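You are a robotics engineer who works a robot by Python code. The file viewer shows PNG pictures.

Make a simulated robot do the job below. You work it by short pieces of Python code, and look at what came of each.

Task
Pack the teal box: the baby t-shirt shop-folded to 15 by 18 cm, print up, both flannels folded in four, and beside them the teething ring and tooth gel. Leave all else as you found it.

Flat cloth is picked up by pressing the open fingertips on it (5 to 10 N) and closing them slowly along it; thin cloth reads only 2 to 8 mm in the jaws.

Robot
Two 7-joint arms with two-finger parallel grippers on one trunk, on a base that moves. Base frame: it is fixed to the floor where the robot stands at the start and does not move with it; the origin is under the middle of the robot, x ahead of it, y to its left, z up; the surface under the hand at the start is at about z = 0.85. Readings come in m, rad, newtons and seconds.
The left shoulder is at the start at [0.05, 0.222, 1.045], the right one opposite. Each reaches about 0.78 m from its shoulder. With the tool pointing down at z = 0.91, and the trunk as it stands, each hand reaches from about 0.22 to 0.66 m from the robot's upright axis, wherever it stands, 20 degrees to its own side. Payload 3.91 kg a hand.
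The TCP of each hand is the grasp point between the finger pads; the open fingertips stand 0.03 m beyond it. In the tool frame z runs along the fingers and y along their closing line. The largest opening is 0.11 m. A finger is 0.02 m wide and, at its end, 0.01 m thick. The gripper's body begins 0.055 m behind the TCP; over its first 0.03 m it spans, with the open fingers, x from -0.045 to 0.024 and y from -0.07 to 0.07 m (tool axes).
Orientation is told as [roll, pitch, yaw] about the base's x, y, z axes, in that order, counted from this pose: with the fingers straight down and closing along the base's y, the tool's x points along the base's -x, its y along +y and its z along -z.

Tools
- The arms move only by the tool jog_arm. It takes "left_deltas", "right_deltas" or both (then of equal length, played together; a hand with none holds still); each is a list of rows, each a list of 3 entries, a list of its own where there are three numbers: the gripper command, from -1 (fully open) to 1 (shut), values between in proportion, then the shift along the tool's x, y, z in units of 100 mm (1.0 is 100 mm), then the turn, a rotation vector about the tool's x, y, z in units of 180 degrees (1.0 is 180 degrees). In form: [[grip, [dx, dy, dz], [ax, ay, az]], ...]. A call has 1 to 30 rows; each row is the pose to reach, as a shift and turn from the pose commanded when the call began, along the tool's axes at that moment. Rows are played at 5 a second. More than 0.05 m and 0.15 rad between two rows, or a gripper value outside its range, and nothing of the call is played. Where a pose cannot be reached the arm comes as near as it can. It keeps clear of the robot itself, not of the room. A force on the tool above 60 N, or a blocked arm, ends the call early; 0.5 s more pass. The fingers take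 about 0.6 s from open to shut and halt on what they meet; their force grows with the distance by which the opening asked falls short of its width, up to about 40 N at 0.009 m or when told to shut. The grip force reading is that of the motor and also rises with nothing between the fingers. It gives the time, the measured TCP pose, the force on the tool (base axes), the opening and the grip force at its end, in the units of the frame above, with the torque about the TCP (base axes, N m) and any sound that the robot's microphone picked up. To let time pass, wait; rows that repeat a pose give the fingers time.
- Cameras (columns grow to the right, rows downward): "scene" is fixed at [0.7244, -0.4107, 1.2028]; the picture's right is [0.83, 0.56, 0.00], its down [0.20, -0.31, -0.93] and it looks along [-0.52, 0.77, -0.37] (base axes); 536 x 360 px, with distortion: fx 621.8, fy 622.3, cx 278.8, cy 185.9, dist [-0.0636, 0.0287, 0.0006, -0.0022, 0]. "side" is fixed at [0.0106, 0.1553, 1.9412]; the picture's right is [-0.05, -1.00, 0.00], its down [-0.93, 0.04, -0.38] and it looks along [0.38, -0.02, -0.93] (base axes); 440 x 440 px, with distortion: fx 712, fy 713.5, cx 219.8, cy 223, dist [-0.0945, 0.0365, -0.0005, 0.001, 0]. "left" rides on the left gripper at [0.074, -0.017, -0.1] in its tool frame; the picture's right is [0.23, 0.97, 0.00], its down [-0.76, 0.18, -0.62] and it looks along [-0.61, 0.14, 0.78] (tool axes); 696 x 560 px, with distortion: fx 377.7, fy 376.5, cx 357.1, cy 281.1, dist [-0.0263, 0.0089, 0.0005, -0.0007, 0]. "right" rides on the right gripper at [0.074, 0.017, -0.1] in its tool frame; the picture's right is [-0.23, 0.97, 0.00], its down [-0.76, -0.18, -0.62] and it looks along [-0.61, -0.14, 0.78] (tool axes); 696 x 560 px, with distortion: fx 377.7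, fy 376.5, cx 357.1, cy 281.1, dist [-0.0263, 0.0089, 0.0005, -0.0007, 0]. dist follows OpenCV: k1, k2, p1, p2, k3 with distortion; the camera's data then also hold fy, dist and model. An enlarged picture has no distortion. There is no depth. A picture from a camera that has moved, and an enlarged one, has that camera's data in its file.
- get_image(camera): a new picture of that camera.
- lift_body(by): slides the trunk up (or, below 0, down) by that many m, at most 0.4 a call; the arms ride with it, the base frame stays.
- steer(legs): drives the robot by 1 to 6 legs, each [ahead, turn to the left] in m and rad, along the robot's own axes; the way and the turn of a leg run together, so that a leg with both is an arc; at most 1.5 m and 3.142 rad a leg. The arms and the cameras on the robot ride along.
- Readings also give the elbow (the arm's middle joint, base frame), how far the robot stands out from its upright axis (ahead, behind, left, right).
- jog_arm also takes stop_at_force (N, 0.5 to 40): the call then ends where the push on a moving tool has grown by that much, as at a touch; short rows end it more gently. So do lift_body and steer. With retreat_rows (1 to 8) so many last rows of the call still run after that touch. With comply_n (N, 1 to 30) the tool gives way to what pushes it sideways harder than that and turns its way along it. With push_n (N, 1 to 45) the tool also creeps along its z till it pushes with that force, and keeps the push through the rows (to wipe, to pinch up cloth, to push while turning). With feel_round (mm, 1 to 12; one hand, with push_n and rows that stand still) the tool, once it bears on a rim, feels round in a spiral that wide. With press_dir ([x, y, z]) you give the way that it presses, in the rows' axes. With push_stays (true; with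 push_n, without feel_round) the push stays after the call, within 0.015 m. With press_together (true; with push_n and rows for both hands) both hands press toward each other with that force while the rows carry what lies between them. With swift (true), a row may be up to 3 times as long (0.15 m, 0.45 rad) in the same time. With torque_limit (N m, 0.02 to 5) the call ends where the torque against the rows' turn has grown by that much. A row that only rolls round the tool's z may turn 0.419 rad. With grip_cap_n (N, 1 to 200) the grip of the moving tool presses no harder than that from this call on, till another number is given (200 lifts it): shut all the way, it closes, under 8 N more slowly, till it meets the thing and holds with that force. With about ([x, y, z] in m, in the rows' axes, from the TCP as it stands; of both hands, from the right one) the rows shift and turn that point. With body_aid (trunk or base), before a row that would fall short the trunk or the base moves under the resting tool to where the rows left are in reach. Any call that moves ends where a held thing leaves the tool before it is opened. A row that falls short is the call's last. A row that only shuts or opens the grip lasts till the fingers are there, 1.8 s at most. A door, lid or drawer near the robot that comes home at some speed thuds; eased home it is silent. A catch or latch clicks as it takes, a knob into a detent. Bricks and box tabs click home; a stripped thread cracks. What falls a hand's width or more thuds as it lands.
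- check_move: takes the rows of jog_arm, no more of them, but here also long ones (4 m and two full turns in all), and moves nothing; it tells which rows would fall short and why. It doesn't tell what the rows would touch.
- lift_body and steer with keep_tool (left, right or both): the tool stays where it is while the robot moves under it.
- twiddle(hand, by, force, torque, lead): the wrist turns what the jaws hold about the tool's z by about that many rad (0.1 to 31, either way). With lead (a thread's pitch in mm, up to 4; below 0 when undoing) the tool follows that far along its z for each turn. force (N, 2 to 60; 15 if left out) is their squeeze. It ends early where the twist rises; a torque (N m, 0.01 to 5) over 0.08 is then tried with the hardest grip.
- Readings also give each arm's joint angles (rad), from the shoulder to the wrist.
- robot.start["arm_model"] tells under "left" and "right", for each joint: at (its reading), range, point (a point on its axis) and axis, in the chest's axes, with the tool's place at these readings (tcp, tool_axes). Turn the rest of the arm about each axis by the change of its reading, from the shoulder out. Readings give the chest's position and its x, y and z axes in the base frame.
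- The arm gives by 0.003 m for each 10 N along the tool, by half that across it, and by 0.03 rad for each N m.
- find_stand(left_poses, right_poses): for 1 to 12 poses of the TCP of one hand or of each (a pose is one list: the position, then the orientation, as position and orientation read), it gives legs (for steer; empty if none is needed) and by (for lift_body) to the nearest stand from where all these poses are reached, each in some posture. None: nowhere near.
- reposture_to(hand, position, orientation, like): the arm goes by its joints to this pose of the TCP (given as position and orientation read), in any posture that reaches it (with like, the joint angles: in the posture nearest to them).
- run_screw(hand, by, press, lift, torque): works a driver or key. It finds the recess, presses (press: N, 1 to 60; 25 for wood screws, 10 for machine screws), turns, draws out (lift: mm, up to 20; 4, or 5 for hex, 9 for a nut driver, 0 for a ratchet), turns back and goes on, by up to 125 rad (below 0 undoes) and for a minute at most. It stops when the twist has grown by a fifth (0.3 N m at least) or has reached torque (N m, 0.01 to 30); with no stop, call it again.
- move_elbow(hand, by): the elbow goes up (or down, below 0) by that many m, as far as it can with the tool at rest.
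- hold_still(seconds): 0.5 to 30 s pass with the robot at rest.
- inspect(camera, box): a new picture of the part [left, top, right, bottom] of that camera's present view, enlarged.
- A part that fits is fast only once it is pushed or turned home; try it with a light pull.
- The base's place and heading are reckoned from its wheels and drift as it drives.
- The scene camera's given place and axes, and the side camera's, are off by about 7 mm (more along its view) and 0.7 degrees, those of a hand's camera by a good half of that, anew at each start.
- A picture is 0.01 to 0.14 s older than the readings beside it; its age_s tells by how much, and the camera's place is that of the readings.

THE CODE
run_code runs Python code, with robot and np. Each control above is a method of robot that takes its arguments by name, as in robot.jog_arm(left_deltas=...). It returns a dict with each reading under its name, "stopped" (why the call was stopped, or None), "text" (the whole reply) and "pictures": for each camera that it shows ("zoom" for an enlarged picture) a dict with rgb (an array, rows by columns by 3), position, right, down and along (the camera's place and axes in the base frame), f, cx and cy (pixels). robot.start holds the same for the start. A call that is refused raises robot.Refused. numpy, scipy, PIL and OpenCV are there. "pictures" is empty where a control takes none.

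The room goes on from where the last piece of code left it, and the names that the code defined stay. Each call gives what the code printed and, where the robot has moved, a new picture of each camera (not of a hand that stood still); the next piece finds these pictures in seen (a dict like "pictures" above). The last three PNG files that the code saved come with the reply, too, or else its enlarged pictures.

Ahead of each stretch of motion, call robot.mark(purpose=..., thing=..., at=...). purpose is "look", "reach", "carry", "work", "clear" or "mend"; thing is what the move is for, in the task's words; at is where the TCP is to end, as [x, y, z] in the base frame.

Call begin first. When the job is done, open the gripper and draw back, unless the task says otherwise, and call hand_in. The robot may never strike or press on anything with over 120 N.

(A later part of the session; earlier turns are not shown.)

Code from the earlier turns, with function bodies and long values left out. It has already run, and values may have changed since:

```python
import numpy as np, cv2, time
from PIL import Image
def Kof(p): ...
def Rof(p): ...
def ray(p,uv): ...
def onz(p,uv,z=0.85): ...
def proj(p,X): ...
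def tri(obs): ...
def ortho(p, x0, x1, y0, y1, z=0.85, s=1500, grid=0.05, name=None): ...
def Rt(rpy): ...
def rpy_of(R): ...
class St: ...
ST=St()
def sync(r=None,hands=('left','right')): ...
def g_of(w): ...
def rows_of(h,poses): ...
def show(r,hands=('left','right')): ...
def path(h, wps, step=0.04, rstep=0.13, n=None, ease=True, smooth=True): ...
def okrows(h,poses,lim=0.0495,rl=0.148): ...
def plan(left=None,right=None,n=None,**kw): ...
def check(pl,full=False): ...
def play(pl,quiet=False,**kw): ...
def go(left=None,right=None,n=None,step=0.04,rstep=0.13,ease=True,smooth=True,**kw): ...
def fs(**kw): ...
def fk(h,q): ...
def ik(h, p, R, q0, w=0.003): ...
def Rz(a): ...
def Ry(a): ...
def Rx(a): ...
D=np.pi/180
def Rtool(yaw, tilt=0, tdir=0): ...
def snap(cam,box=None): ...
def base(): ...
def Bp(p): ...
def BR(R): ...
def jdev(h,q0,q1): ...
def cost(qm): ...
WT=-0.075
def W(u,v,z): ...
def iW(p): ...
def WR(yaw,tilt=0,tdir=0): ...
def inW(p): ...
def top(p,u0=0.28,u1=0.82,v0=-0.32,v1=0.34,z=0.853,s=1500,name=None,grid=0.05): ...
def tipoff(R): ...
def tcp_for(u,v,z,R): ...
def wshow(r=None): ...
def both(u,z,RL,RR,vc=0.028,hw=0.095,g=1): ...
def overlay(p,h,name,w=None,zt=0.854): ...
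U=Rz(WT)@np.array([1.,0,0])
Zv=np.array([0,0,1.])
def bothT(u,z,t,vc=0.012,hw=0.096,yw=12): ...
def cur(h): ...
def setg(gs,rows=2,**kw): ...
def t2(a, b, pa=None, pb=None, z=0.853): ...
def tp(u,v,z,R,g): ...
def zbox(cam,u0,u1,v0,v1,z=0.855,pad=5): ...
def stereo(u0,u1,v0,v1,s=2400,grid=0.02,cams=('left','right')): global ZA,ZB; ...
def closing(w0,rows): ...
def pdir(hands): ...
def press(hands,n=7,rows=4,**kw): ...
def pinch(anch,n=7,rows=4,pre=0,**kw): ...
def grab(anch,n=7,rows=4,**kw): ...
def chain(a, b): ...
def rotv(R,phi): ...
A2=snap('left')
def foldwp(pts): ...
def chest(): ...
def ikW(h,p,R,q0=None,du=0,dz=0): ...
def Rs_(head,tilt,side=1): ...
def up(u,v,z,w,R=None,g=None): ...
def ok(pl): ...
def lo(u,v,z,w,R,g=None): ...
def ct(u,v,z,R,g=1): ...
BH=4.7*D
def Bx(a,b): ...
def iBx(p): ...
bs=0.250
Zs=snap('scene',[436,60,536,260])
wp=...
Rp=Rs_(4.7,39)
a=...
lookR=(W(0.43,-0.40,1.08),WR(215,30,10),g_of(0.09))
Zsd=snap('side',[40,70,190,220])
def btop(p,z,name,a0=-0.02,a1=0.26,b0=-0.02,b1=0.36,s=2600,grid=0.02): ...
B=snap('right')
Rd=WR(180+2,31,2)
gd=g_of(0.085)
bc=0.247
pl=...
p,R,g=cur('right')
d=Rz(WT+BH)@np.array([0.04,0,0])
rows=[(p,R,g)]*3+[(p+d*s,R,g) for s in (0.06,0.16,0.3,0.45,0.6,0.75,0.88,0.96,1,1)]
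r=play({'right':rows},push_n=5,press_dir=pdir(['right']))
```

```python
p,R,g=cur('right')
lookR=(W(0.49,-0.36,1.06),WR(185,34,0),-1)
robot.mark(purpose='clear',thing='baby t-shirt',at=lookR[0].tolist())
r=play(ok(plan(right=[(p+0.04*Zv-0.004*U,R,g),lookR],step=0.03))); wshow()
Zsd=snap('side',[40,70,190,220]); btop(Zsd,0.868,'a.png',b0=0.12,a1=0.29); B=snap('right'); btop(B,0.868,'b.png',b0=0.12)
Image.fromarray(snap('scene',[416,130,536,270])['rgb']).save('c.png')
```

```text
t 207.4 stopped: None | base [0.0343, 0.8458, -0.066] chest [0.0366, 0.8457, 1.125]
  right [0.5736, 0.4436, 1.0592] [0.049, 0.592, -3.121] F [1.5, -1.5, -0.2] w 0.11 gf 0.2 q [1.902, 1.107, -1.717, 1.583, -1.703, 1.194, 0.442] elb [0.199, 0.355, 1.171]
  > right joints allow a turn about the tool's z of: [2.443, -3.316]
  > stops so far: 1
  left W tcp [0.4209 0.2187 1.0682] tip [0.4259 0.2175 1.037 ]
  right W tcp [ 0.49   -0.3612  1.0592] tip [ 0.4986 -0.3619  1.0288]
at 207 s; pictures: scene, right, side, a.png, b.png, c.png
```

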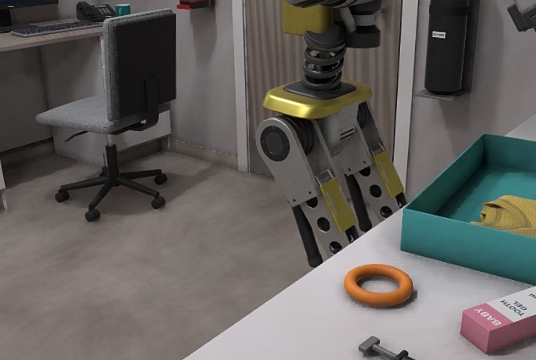

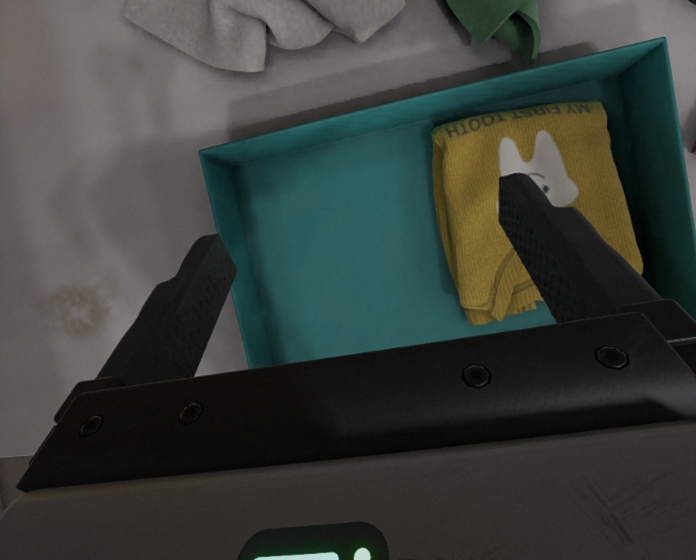

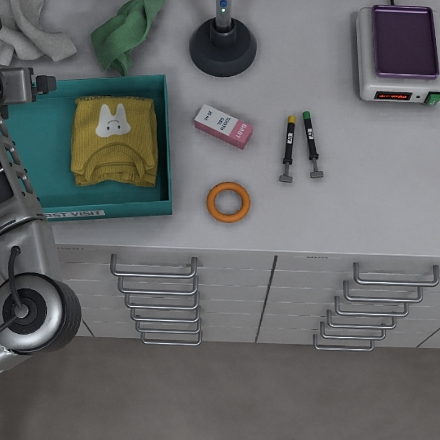

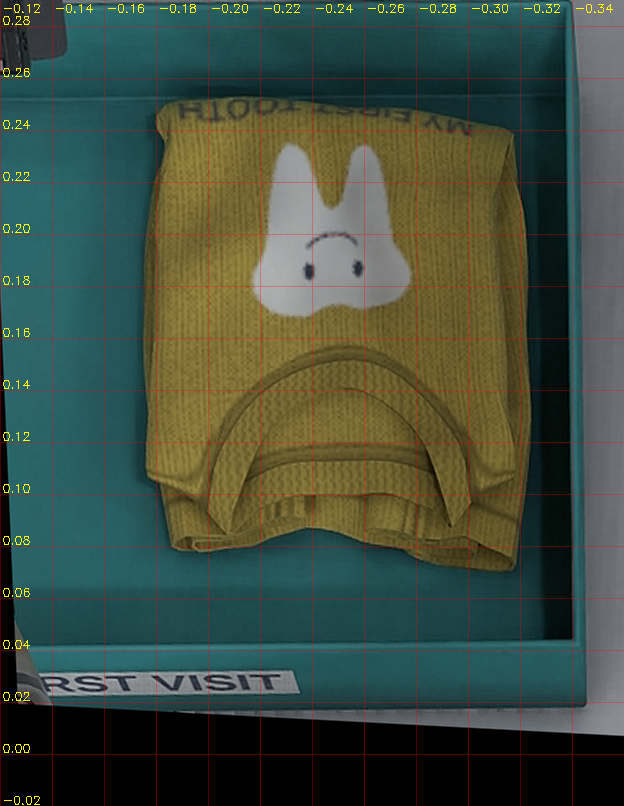

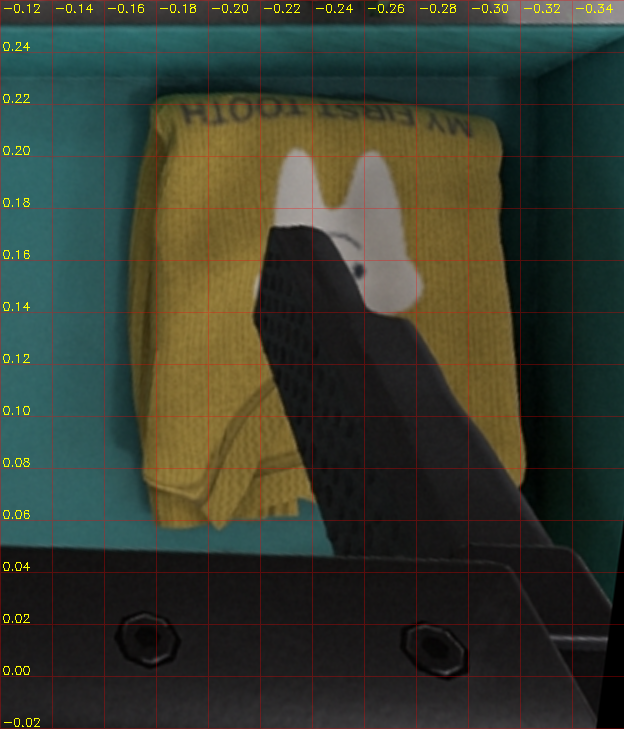

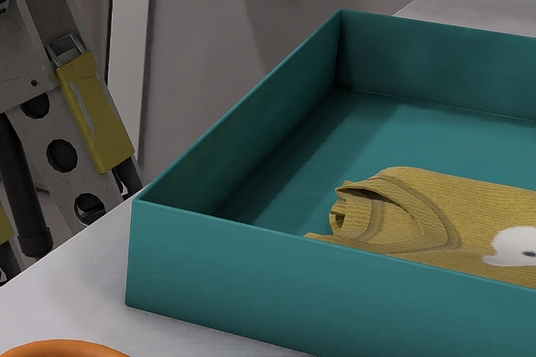

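```python
robot.mark(purpose='reach',thing='flannels',at=W(0.62,-0.30,1.06).tolist())
r=robot.steer(legs=[[0.072,0]]); ST.last=r; sync(r); show(r,()); wshow()
B0=snap('right'); Z0=snap('right',[100,0,600,260])
tg=(W(0.64,-0.24,1.07),WR(175,50,-5),-1)
r=play(ok(plan(right=[tg],step=0.03))); wshow()
B=snap('right'); top(B,0.55,0.95,-0.62,-0.08,z=0.86,s=2000,name='b.png'); top(B0,0.55,0.95,-0.62,-0.08,z=0.86,s=2000,name='a.png');
```

```text
t 208.6 stopped: None | base [0.1044, 0.8414, -0.064] chest [0.1078, 0.8412, 1.125]
  > stops so far: 1
  left W tcp [0.4925 0.2186 1.068 ] tip [0.4975 0.2175 1.0368]
  right W tcp [ 0.5614 -0.361   1.0592] tip [ 0.5699 -0.3617  1.0287]
t 210.9 stopped: None | base [0.1048, 0.8414, -0.064] chest [0.1078, 0.8411, 1.1243]
  right [0.7311, 0.5531, 1.07] [-0.004, 0.873, 2.977] F [0.4, -0.7, 2.2] w 0.11 gf 0.0 q [1.834, 0.764, -1.738, 1.524, -2.098, 1.054, 1.031] elb [0.351, 0.41, 1.181]
  > right joints allow a turn about the tool's z of: [2.094, -4.189]
  > stops so far: 1
  left W tcp [0.4926 0.2187 1.0683] tip [0.4976 0.2176 1.0371]
  right W tcp [ 0.6389 -0.2402  1.07  ] tip [ 0.6554 -0.2416  1.0431]
at 211 s; pictures: scene, right, left, side, b.png, a.png
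```

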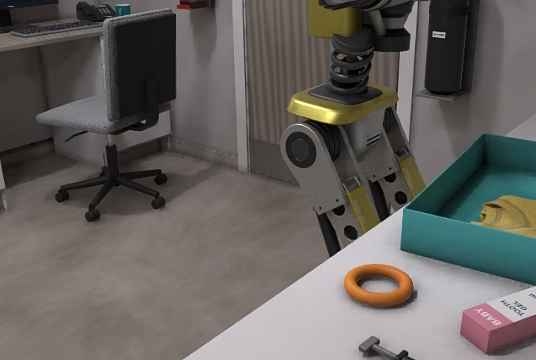

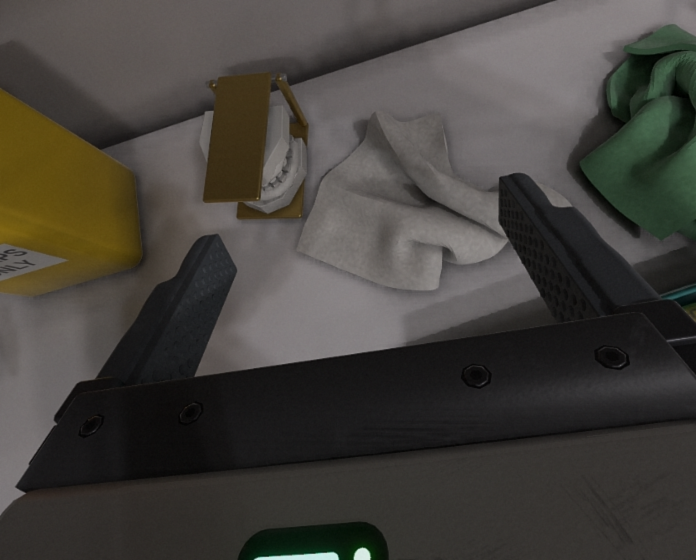

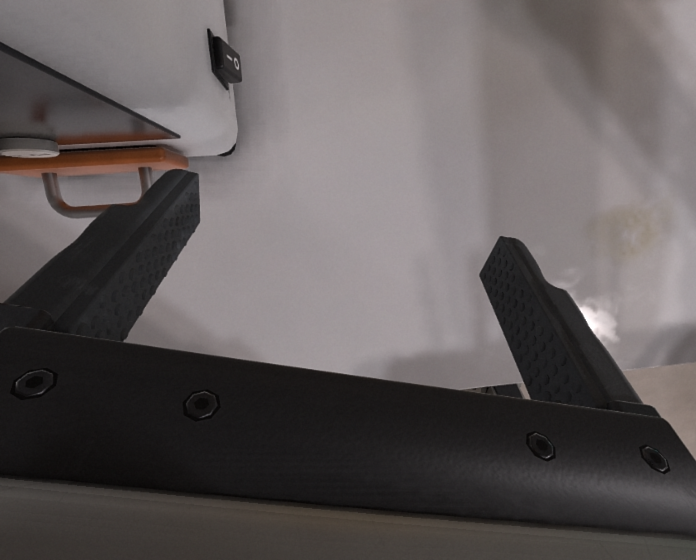

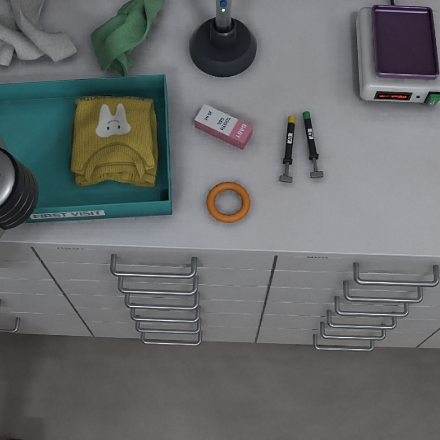

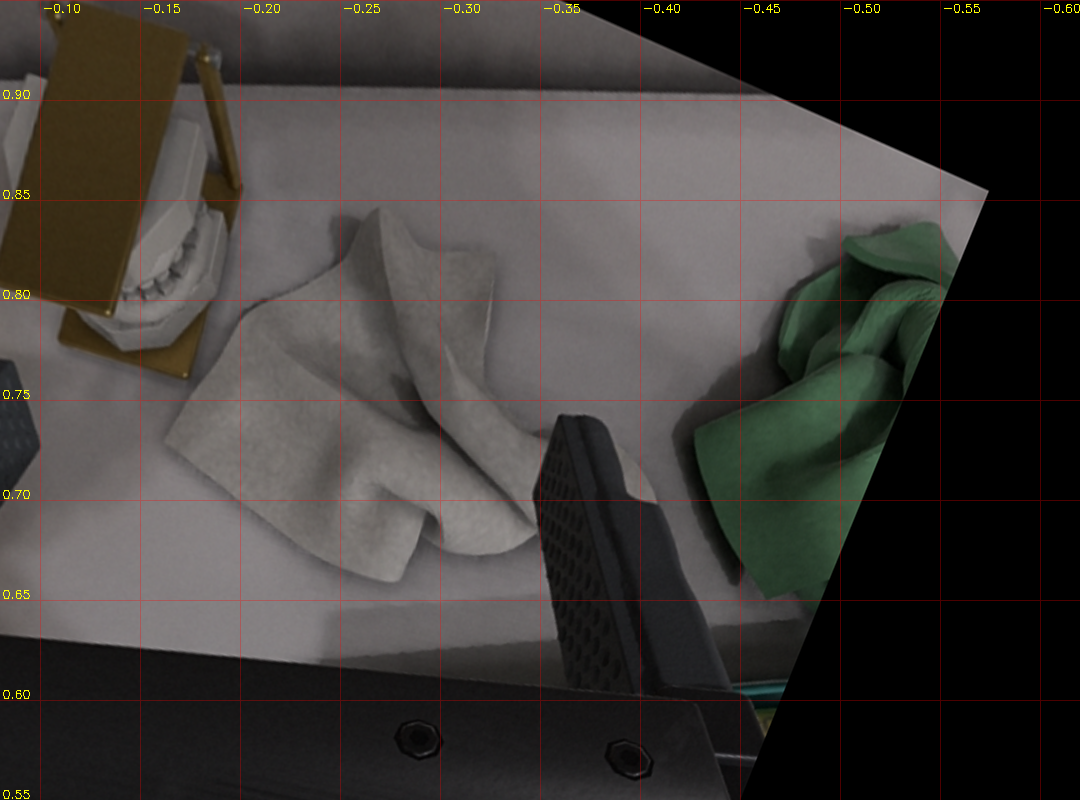

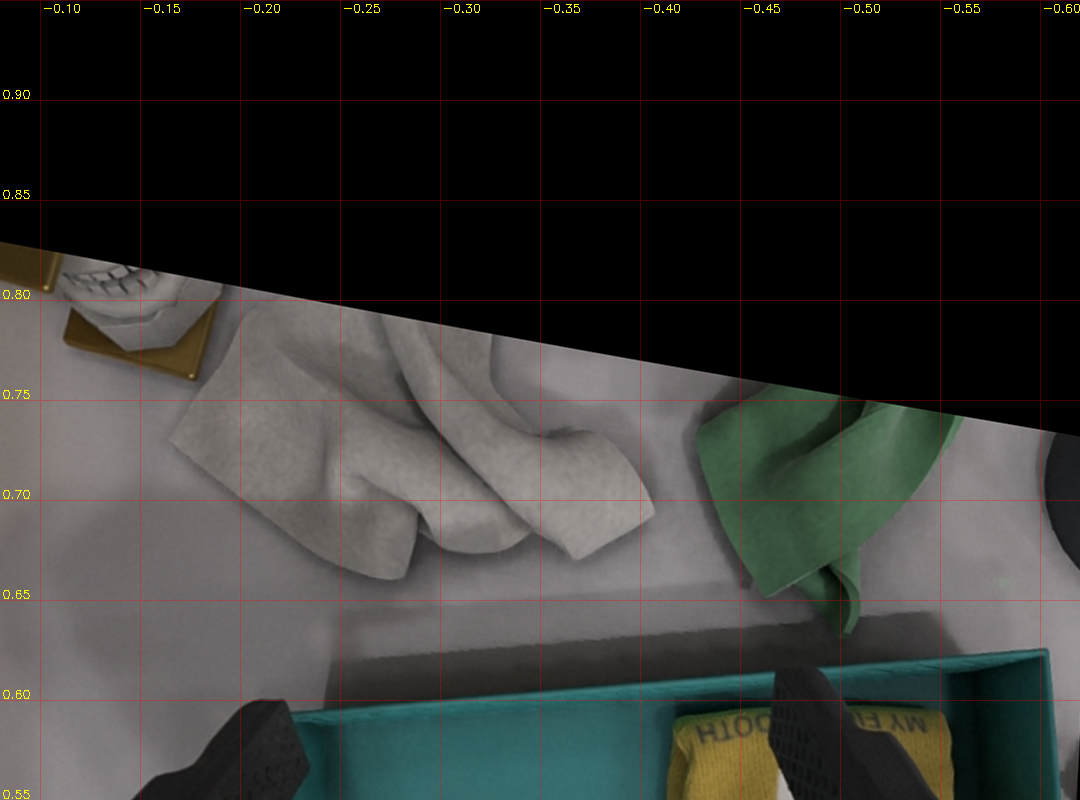

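```python
Zg=snap('right',[190,60,590,310]); Zgr=snap('right',[520,0,696,260])
for n,a,b in (('grey corner',(0.730,-0.162),(0.730,-0.164)),('grey fold',(0.660,-0.278),(0.661,-0.279)),('grey right',(0.699,-0.408),(0.694,-0.407)),('green L',(0.735,-0.427),(0.735,-0.428)),('green near',(0.651,-0.463),(0.651,-0.463)),('model base',(0.762,-0.173),(0.762,-0.176)),('model top',(0.794,-0.134),(0.805,-0.104))):
    print(n,t2(a,b,B,B0,0.86))
```

```text
grey corner (array([ 0.7322, -0.1607,  0.8549]), 0.0003)
grey fold (array([ 0.6608, -0.2783,  0.8584]), 0.0006)
grey right (array([ 0.6973, -0.408 ,  0.8577]), 0.0024)
green L (array([ 0.7361, -0.4283,  0.8576]), 0.0001)
green near (array([ 0.651 , -0.4629,  0.8601]), 0.0)
model base (array([ 0.7661, -0.1712,  0.8522]), 0.0004)
model top (array([ 0.7577, -0.1576,  0.9248]), 0.0)
at 211 s; pictures: 319_zoom.png, 320_zoom.png
```

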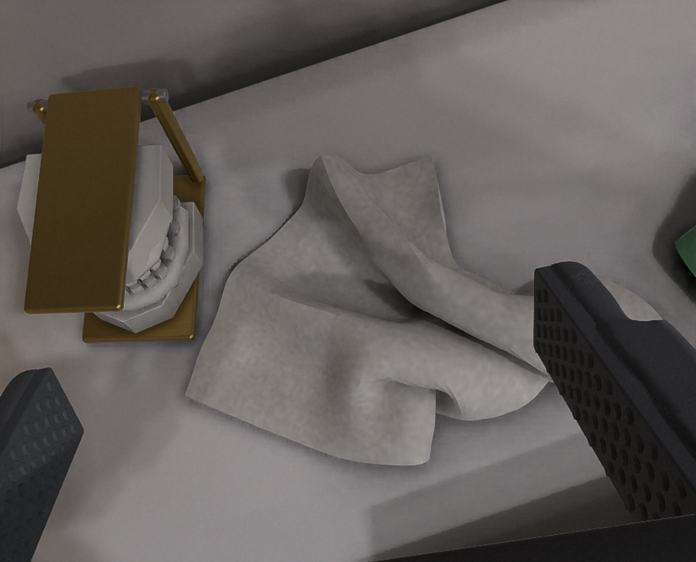

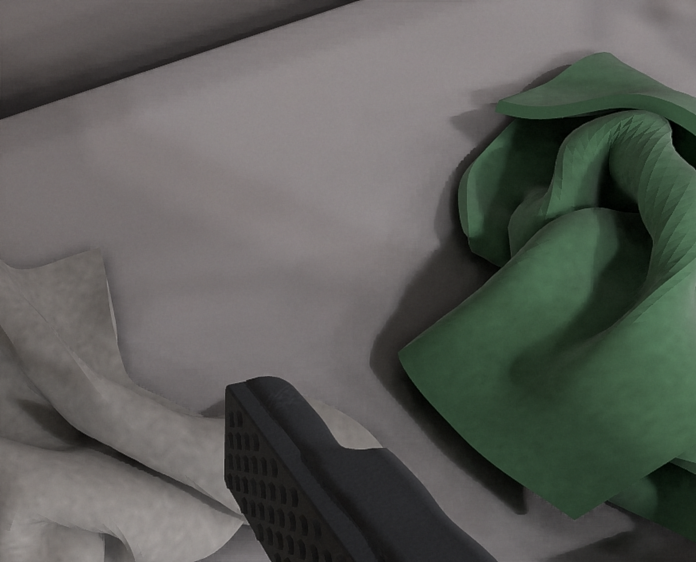

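```python
Rf=WR(180-3,41,-3); g4=g_of(0.038)
pl=ok(plan(right=[tp(0.70,-0.20,0.93,Rf,g_of(0.05)),tp(0.726,-0.190,0.872,Rf,g4)],step=0.028))
robot.mark(purpose='reach',thing='grey flannel',at=pl['right'][-1][0].tolist())
r=play(pl); wshow()
B2=snap('right'); overlay(B2,'right','b.png',zt=0.855)
```

```text
t 213.0 stopped: None | base [0.1048, 0.8413, -0.064] chest [0.1078, 0.8411, 1.1243]
  right [0.8084, 0.5982, 0.9016] [-0.005, 0.716, 3.011] F [0.4, -0.9, 0.9] w 0.038 gf 0.2 q [1.494, 0.365, -1.738, 0.876, -2.009, 0.81, 0.82] elb [0.421, 0.51, 1.099]
  > right joints allow a turn about the tool's z of: [2.269, -3.84]
  > stops so far: 1
  left W tcp [0.4926 0.2186 1.0683] tip [0.4976 0.2175 1.0371]
  right W tcp [ 0.7126 -0.1894  0.9016] tip [ 0.7247 -0.19    0.8724]
at 213 s; pictures: scene, right, side, b.png
```

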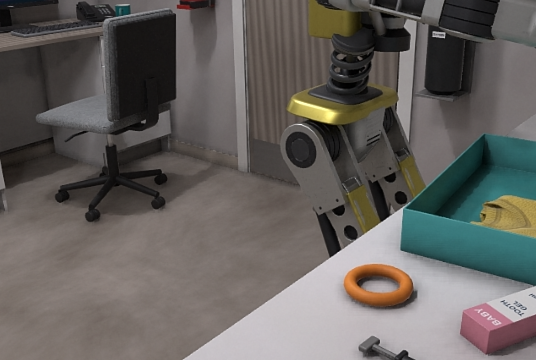

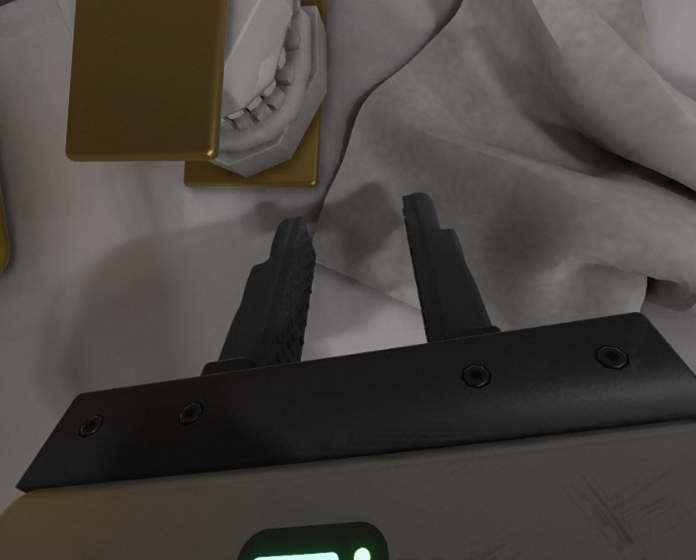

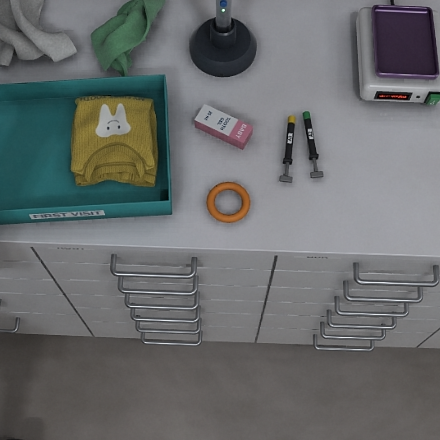

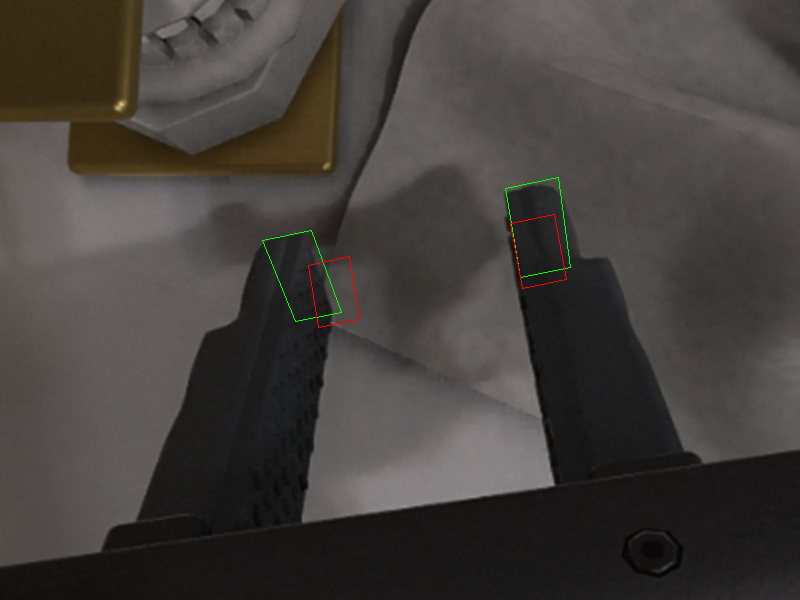

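```python
robot.mark(purpose='work',thing='grey flannel',at=tcp_for(0.731,-0.19,0.854,Rf).tolist())
r=go(right=[tp(0.7305,-0.189,0.8555,Rf,g4)],n=3,quiet=True)
r=grab({'right':None},n=8,rows=5)
```

```text
pressed [('right', 7.4, 0.8833)]
  sync right err 0.0006
t 217.6 stopped: None | base [0.1048, 0.8413, -0.064] chest [0.1073, 0.8413, 1.1243]
  right [0.8136, 0.5987, 0.8833] [-0.002, 0.719, 3.014] F [0.0, -0.8, 7.8] w 0.0038 gf 39.5 q [1.456, 0.323, -1.737, 0.794, -2.009, 0.77, 0.792] elb [0.424, 0.521, 1.088]
  > right joints allow a turn about the tool's z of: [2.269, -3.84]
  > stops so far: 1
  left W tcp [0.4921 0.2188 1.0685] tip [0.4971 0.2177 1.0373]
  right W tcp [ 0.7177 -0.1885  0.8833] tip [ 0.73   -0.1891  0.8541]
at 218 s; pictures: scene, right, side
```

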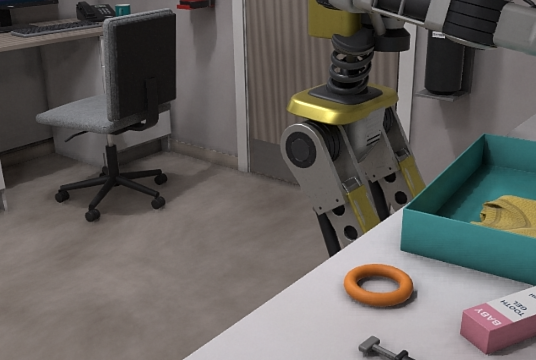

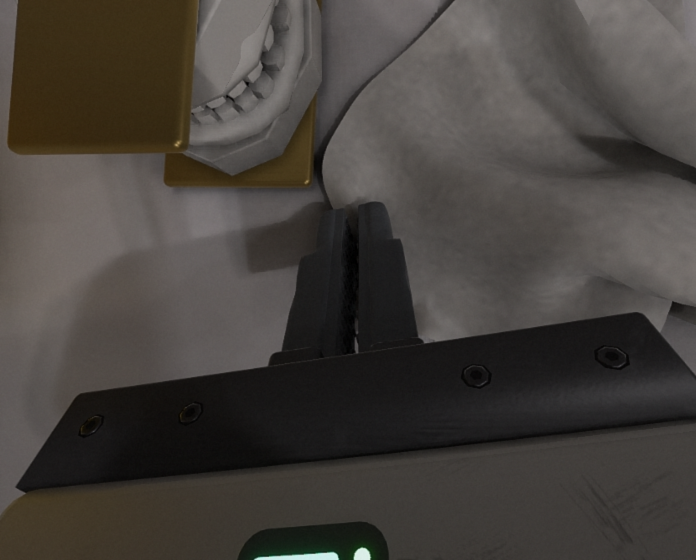

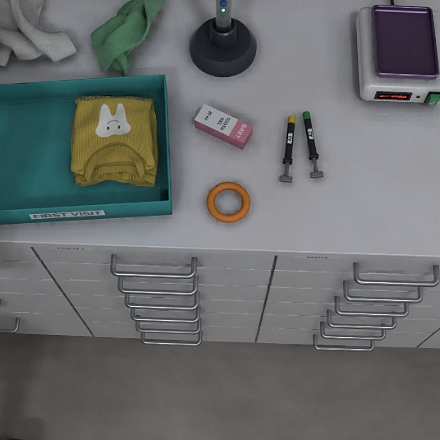

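```python
RA=WR(180+80,30,75)
wR=[tp(0.715,-0.20,0.885,Rf,1),tp(0.675,-0.215,1.0,WR(190,40,8),1),tp(0.62,-0.19,1.14,WR(220,38,35),1),tp(0.50,-0.04,1.23,RA,1)]
RLw=WR(180-85,78,-85)
wL=[(W(0.45,0.22,1.09),WR(140,45,-45),-1),(W(0.46,0.19,1.10),RLw,-1)]
pl=ok(plan(right=wR,left=wL,step=0.028))
q=ikW('left',wL[-1][0],wL[-1][1]); print(q)
print('left wrist',iW(wL[-1][0]-0.19*RLw[:,2]))
robot.mark(purpose='carry',thing='grey flannel',at=wR[-1][0].tolist())
r=play(pl); wshow()
```

```text
(array([ 1.15,  1.09, -0.95,  1.64, -0.55,  1.12, -1.17]), np.float64(0.0002), array([0.18, 0.48, 1.07]))
left wrist [0.4438 0.3751 1.1395]
t 222.3 stopped: None | base [0.1048, 0.8414, -0.064] chest [0.108, 0.841, 1.1245]
  left [0.5853, 0.9953, 1.1002] [-0.024, 1.367, 1.559] F [-0.7, 3.0, -1.0] w 0.1099 gf 0.1 q [1.47, 1.154, -1.393, 1.642, -0.326, 1.045, -1.349] elb [0.328, 1.314, 1.114]
  right [0.6049, 0.7573, 1.2578] [0.044, 0.522, -1.806] F [1.7, -1.4, 0.4] w 0.0038 gf 40.1 q [2.044, 0.346, -1.297, 1.049, -1.121, 1.681, -0.475] elb [0.39, 0.517, 1.26]
  > left joints allow a turn about the tool's z of: [2.094, -4.712]
  > right joints allow a turn about the tool's z of: [3.665, -2.443]
  > stops so far: 1
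  left W tcp [0.4604 0.1898 1.1002] tip [0.4628 0.1626 1.0843]
  right W tcp [ 0.4977 -0.046   1.2578] tip [ 0.5001 -0.04    1.2268]
at 222 s; pictures: scene, right, left, side
```

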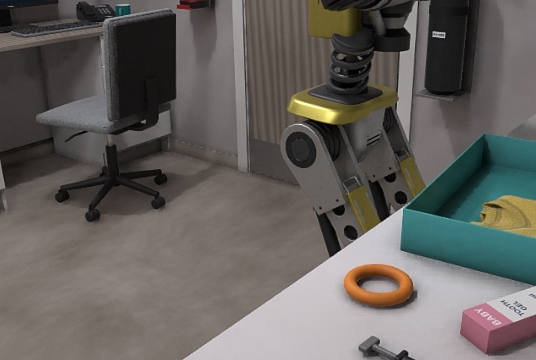

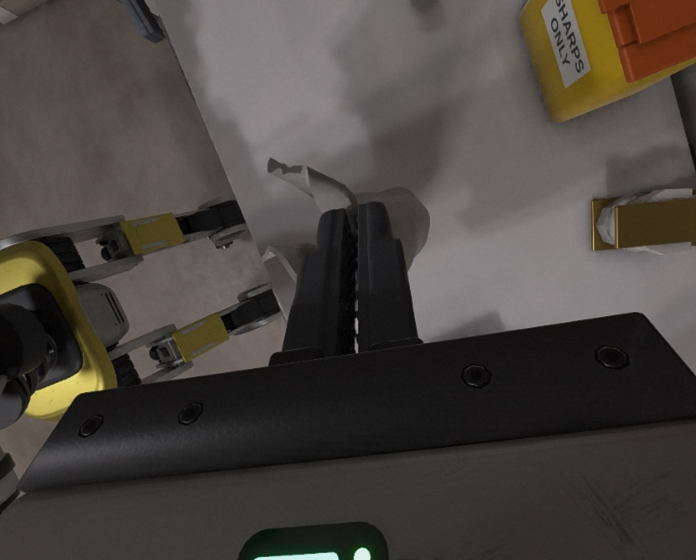

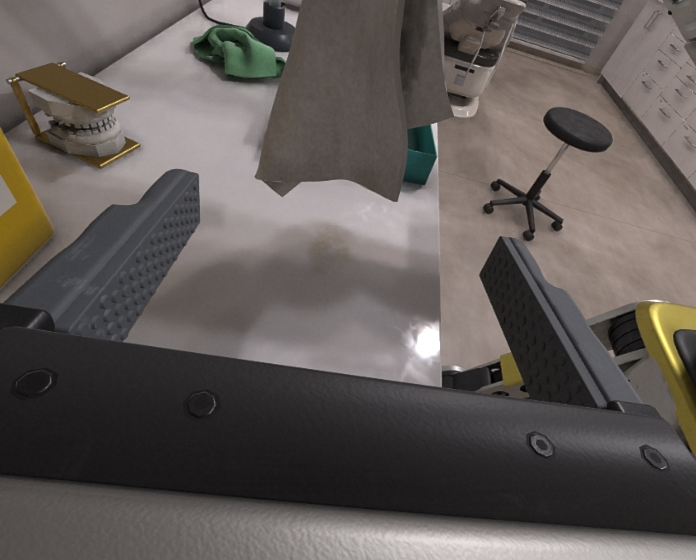

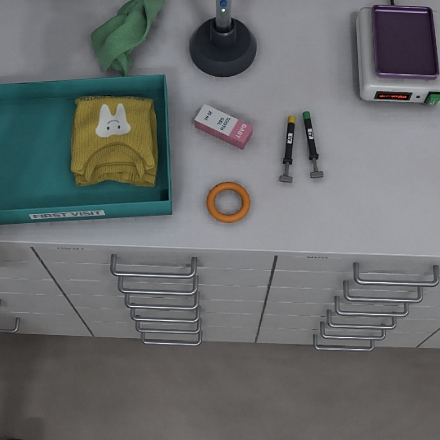

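```python
r=robot.hold_still(seconds=1.0); ST.last=r
A=snap('left'); B=snap('right')
ZA=snap('left',[230,0,490,220]); ZB=snap('right',[230,120,450,320])
```

```text
at 228 s; pictures: scene, side, 335_zoom.png, 336_zoom.png
```

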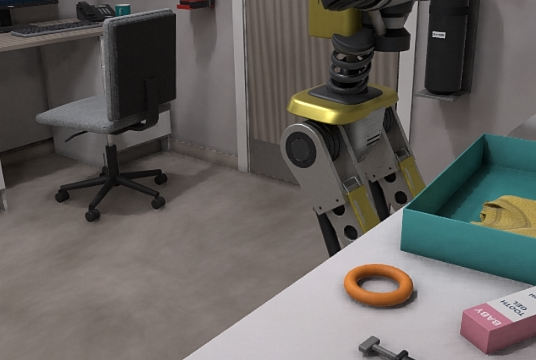

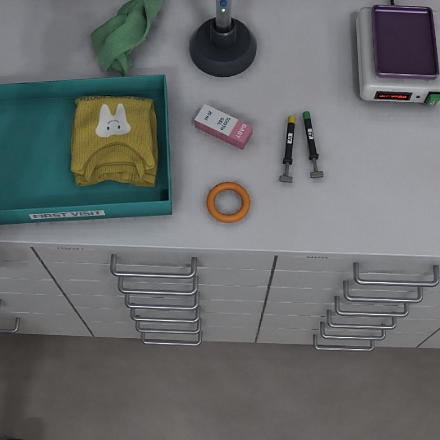

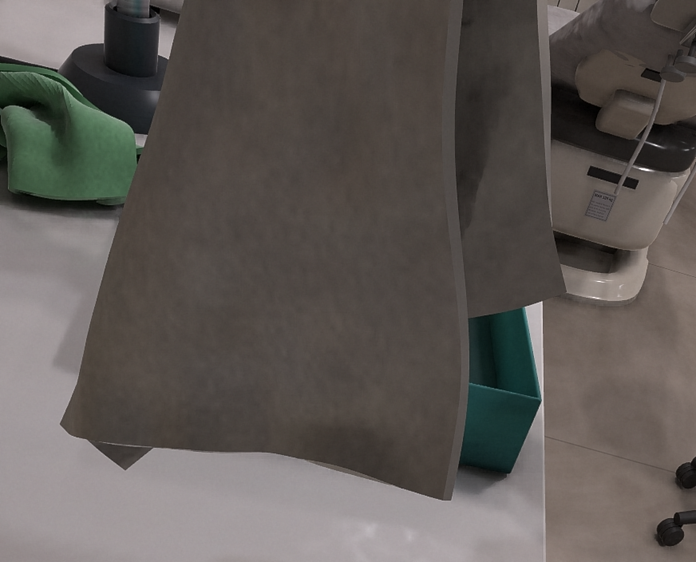

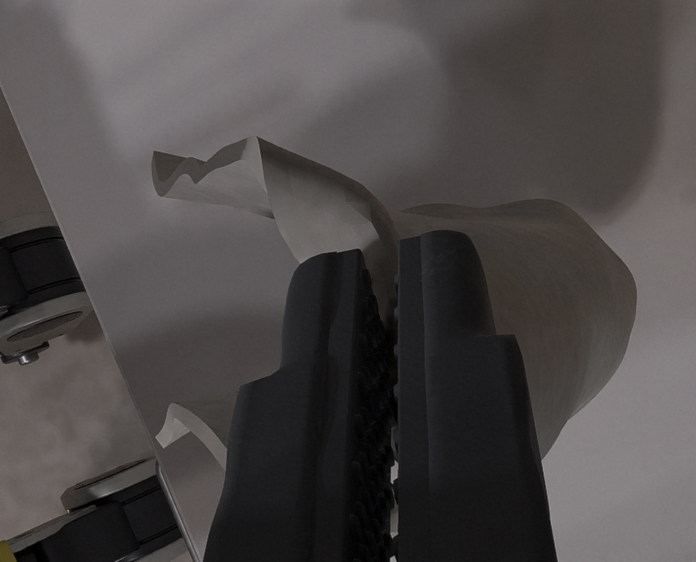

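```python
for n,a,bs_ in (('B',(448,499),[(155,153),(158,195),(190,160),(255,138)]),('D',(566,292),[(160,442),(174,406)]),('bulge',(62,425),[(550,200),(636,295)])):
    for b in bs_:
        X,e=tri([(ZA,a),(ZB,b)]); print(n,b,iW(X).round(4),e)
print('edge pts'); 
for a in ((463,350),(448,200),(455,10)):
    for b in [(158,195),(190,160),(200,175),(255,138)]:
        X,e=tri([(ZA,a),(ZB,b)]); print(a,b,iW(X).round(3),e[0])
print(iW(ZA['position']),iW(ZB['position']))
```

```text
B (155, 153) [0.4319 0.0464 1.0326] [0.0004, 0.0004]
B (158, 195) [0.4279 0.0351 1.0252] [0.0026, 0.0026]
B (190, 160) [0.4359 0.0412 1.028 ] [0.0045, 0.0045]
B (255, 138) [0.4473 0.0406 1.0267] [0.016, 0.016]
D (160, 442) [ 0.4048 -0.0414  1.0613] [0.0011, 0.0011]
D (174, 406) [ 0.4104 -0.0324  1.0639] [0.0028, 0.0028]
bulge (550, 200) [ 0.5571 -0.0124  0.9791] [0.007, 0.007]
bulge (636, 295) [ 0.576  -0.06    0.9433] [0.0039, 0.0039]
edge pts
(463, 350) (158, 195) [0.438 0.027 1.067] 0.0022
(463, 350) (190, 160) [0.445 0.032 1.069] 0.0041
(463, 350) (200, 175) [0.445 0.028 1.066] 0.0047
(463, 350) (255, 138) [0.455 0.032 1.068] 0.0142
(448, 200) (158, 195) [0.45  0.02  1.101] 0.0056
(448, 200) (190, 160) [0.456 0.025 1.102] 0.0001
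(448, 200) (200, 175) [0.456 0.021 1.1  ] 0.0005
(448, 200) (255, 138) [0.465 0.024 1.1  ] 0.0091
(455, 10) (158, 195) [0.459 0.013 1.138] 0.0063
(455, 10) (190, 160) [0.464 0.018 1.137] 0.0013
(455, 10) (200, 175) [0.465 0.014 1.137] 0.0009
(455, 10) (255, 138) [0.472 0.017 1.136] 0.0066
[0.4698 0.2747 1.1929] [ 0.5135 -0.0347  1.3823]
at 228 s; pictures: none, as the robot has not moved
```

```python
RB=WR(180-42,80,-42); gB=g_of(0.06)
tipB=np.array([0.458,0.033,1.040])
def ctv(p,R,g,back=0): return (W(*p)-(0.03+back)*R[:,2],R,g)
pl=ok(plan(left=[(W(0.40,0.15,1.075),WR(180-62,80,-62),g_of(0.08)),ctv(tipB,RB,gB,0.06)],step=0.025))
ok(plan(left=[pl['left'][-1],ctv(tipB,RB,gB)]))
robot.mark(purpose='reach',thing='grey flannel',at=ctv(tipB,RB,gB)[0].tolist())
r=play(pl); wshow()
A2=snap('left'); B2=snap('right')
im=A2['rgb'].copy()
for X,c in ((W(0.432,0.046,1.033),(255,0,0)),(W(*tipB),(0,255,0))): cv2.circle(im,tuple(int(x) for x in proj(A2,X)),4,c,1)
Image.fromarray(im).save('a.png'); Image.fromarray(snap('right',[180,80,450,320])['rgb']).save('b.png')
```

```text
Traceback (most recent call last):
  File "code84", line 5, in <module>
    pl=ok(plan(left=[(W(0.40,0.15,1.075),WR(180-62,80,-62),g_of(0.08)),ctv(tipB,RB,gB,0.06)],step=0.025))
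  File "code66", line 7, in ok
    raise RuntimeError('not in reach (%d rows): '%n+r['text'][:700])
RuntimeError: not in reach (7 rows): left hand would fall short: row 7 (row 7: joint 4 at its end (1 is at the shoulder); short by 0.009 m and 0.052 rad; the last pose is in reach with the trunk moved by 0.05 m; with body_aid the robot looks for a place from which the rows are in reach)
at 230 s; pictures: scene, side
```

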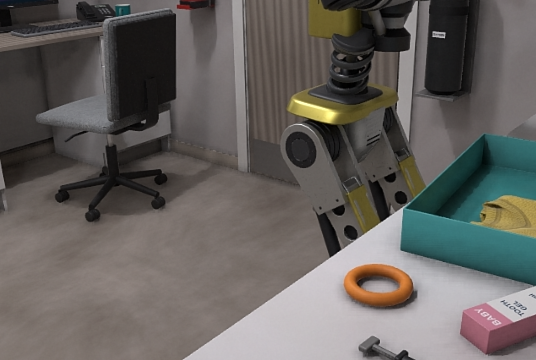

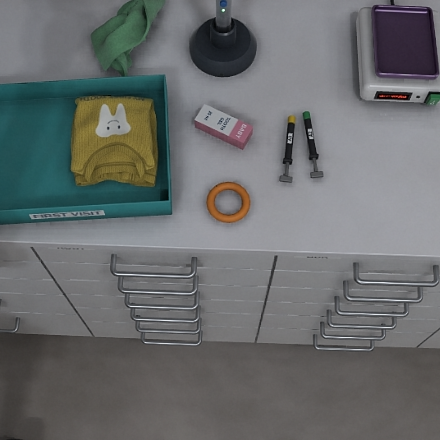

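```python
RA2=Rz(-15*D)@RA; RB=WR(180-52,80,-52); tipB=np.array([0.513,0.031,1.040])
pl=ok(plan(left=[(W(0.44,0.15,1.075),WR(180-68,80,-68),g_of(0.08)),ctv(tipB,RB,gB,0.06)],right=[tp(0.535,-0.05,1.23,RA2,1)],n=11))
ok(plan(left=[pl['left'][-1],ctv(tipB,RB,gB)],right=[pl['right'][-1]]))
robot.mark(purpose='reach',thing='grey flannel',at=ctv(tipB,RB,gB)[0].tolist())
r=play(pl); wshow()
time.sleep(1.5)
A2=snap('left'); B2=snap('right')
im=A2['rgb'].copy()
for X,c in ((W(0.492,0.051,1.033),(255,0,0)),(W(*tipB),(0,255,0))): cv2.circle(im,tuple(int(x) for x in proj(A2,X)),4,c,1)
Image.fromarray(im).save('a.png'); ZB=snap('right',[180,80,450,320]); Image.fromarray(ZB['rgb']).save('b.png')
```

```text
t 232.4 stopped: None | base [0.1048, 0.8413, -0.064] chest [0.1079, 0.841, 1.1245]
  left [0.5764, 0.9067, 1.0555] [0.01, 1.401, 2.168] F [-1.7, 1.5, -0.4] w 0.0599 gf 0.3 q [1.936, 1.082, -2.133, 2.196, -0.681, -0.188, -0.855] elb [0.337, 1.304, 1.17]
  right [0.6378, 0.7457, 1.257] [0.045, 0.518, -2.07] F [1.2, -0.5, 0.2] w 0.0038 gf 40.0 q [2.068, 0.321, -1.36, 0.983, -1.211, 1.621, -0.307] elb [0.389, 0.524, 1.266]
  > left joints allow a turn about the tool's z of: [2.618, -6.283]
  > right joints allow a turn about the tool's z of: [3.665, -2.618]
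  > stops so far: 1
  left W tcp [0.4581 0.1008 1.0555] tip [0.4753 0.0788 1.0406]
  right W tcp [ 0.5314 -0.0551  1.257 ] tip [ 0.5352 -0.0501  1.226 ]
at 234 s; pictures: scene, right, left, side, a.png, b.png
```

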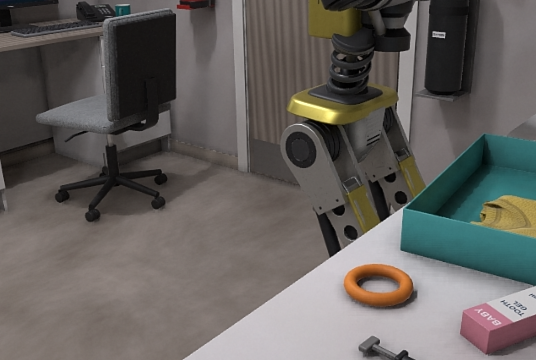

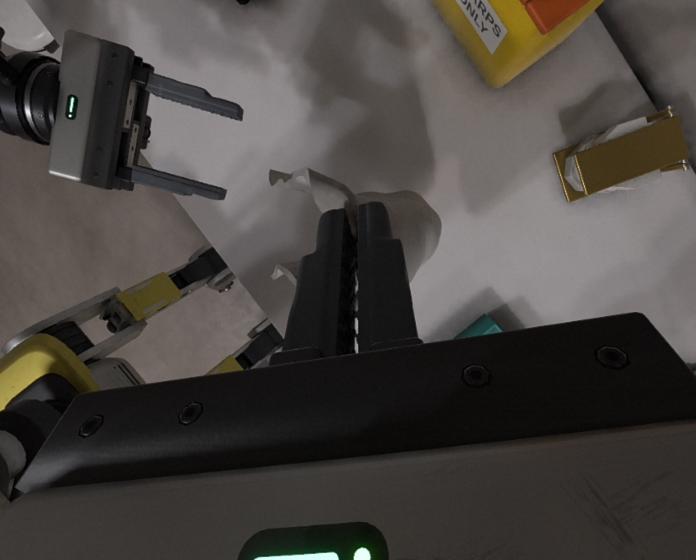

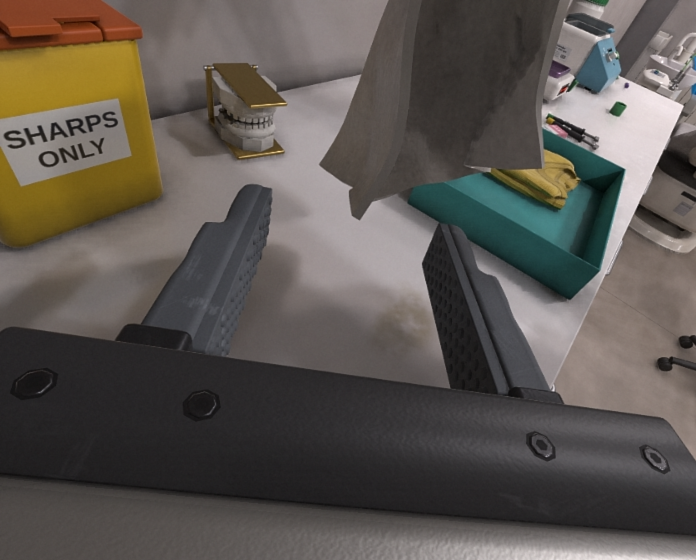

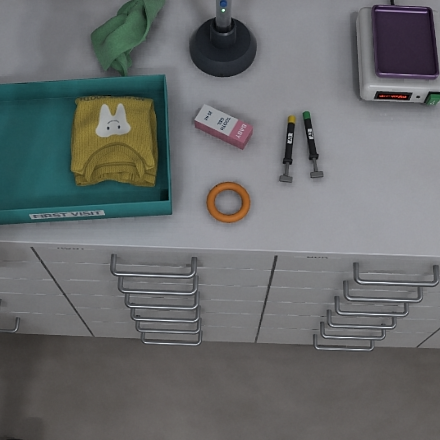

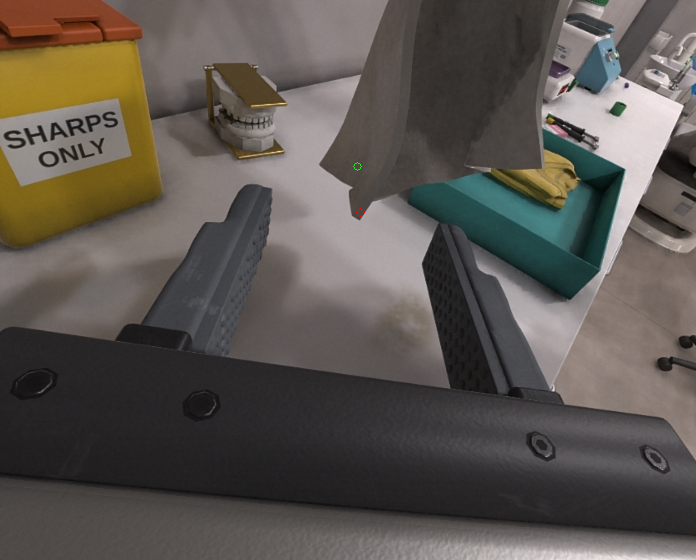

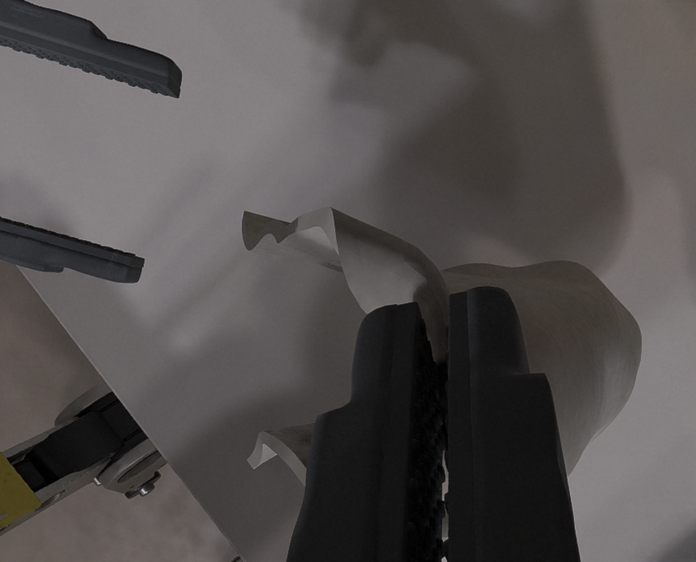

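```python
pl=plan(left=[ctv(tipB+[0,0,0.001],RB,g_of(0.05))],step=0.014)
e=pl['left'][-1]; pl['left']+=[(e[0]+0.0005*RB[:,2],RB,g_of(0.02)),(e[0]+0.001*RB[:,2],RB,1),(e[0]+0.0015*RB[:,2],RB,1),(e[0]+0.002*RB[:,2],RB,1)]
robot.mark(purpose='reach',thing='grey flannel',at=e[0].tolist())
r=play(ok(pl)); wshow()
Image.fromarray(snap('right',[180,80,450,320])['rgb']).save('b.png')
```

```text
t 237.0 stopped: None | base [0.1048, 0.8414, -0.064] chest [0.1079, 0.8411, 1.1245]
  left [0.6105, 0.8554, 1.0465] [0.016, 1.4, 2.173] F [-0.7, 2.6, -0.9] w 0.0028 gf 40.4 q [1.866, 0.845, -2.089, 2.039, -0.632, -0.272, -0.834] elb [0.39, 1.2569, 1.176]
  > left joints allow a turn about the tool's z of: [2.793, -6.283]
  > stops so far: 1
  left W tcp [0.496  0.0522 1.0465] tip [0.5131 0.0302 1.0315]
  right W tcp [ 0.5313 -0.0549  1.257 ] tip [ 0.5351 -0.0499  1.226 ]
at 237 s; pictures: scene, left, side, b.png
```

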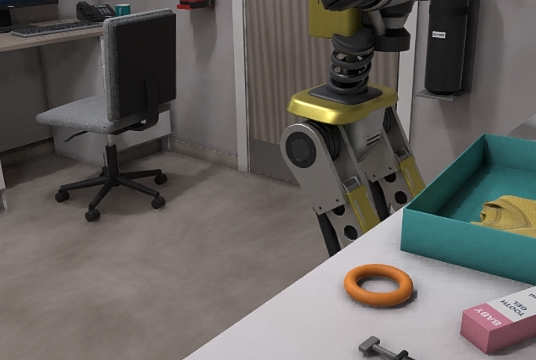

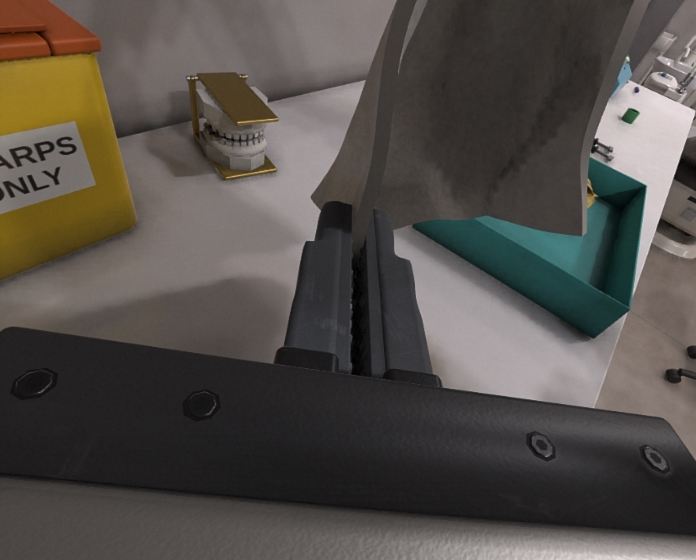

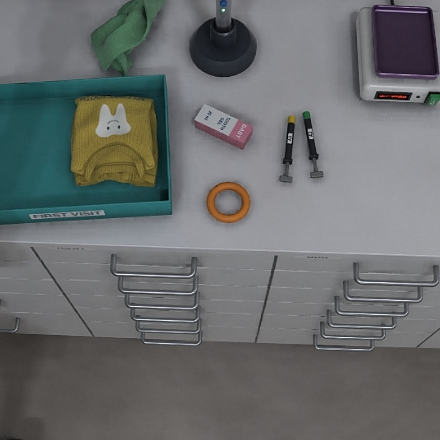

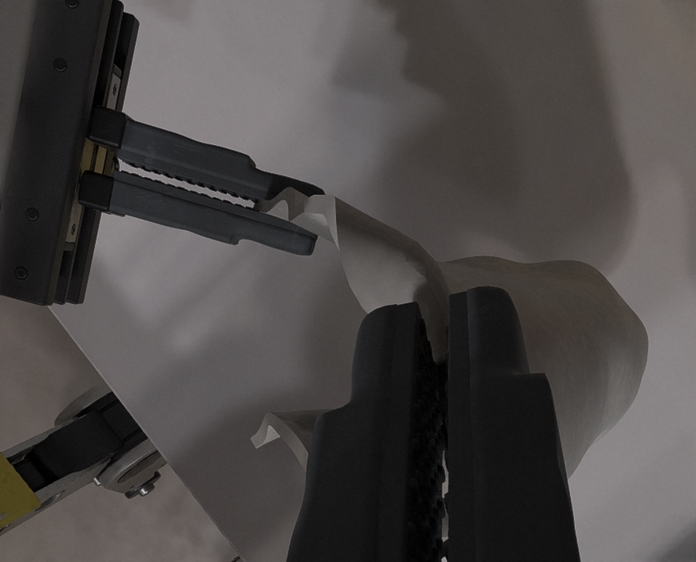

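```python
RLf=WR(90,27,-90); RRf=WR(270,48,90); vcf=0.015; hwf=0.103
def fl(u,z,phi=0,hw=None,vc=None,g=1):
    hw=hwf if hw is None else hw; vc=vcf if vc is None else vc
    return ct(u,vc+hw,z,rotv(RLf,phi),g),ct(u,vc-hw,z,rotv(RRf,phi),g)
s1=fl(0.46,1.14); s2=fl(0.33,1.11); s3=fl(0.30,1.06)
wL=[ct(0.50,0.085,1.085,WR(180-68,55,-68)),s1[0],s2[0]]; wR=[ct(0.51,-0.072,1.195,WR(257,39,75)),s1[1],s2[1]]
pl=plan(left=wL,right=wR,step=0.024,rstep=0.09)
print([round(float(np.linalg.norm((a[0]+0.03*a[1][:,2])-(b[0]+0.03*b[1][:,2]))),3) for a,b in zip(pl['left'],pl['right'])])
check(pl); check(plan(left=wL+[s3[0],fl(0.42,1.01)[0],fl(0.54,0.93)[0],fl(0.36,0.875,15)[0]],right=wR+[s3[1],fl(0.42,1.01)[1],fl(0.54,0.93)[1],fl(0.36,0.875,15)[1]],step=0.035,rstep=0.12));
```

```text
[0.204, 0.2, 0.196, 0.194, 0.192, 0.191, 0.189, 0.188, 0.188, 0.191, 0.196, 0.201, 0.207, 0.213, 0.215, 0.216, 0.215, 0.213, 0.211, 0.209, 0.206]
check(21 rows): every row is in reach
check(32 rows): every row is in reach
at 238 s; pictures: scene, side
```

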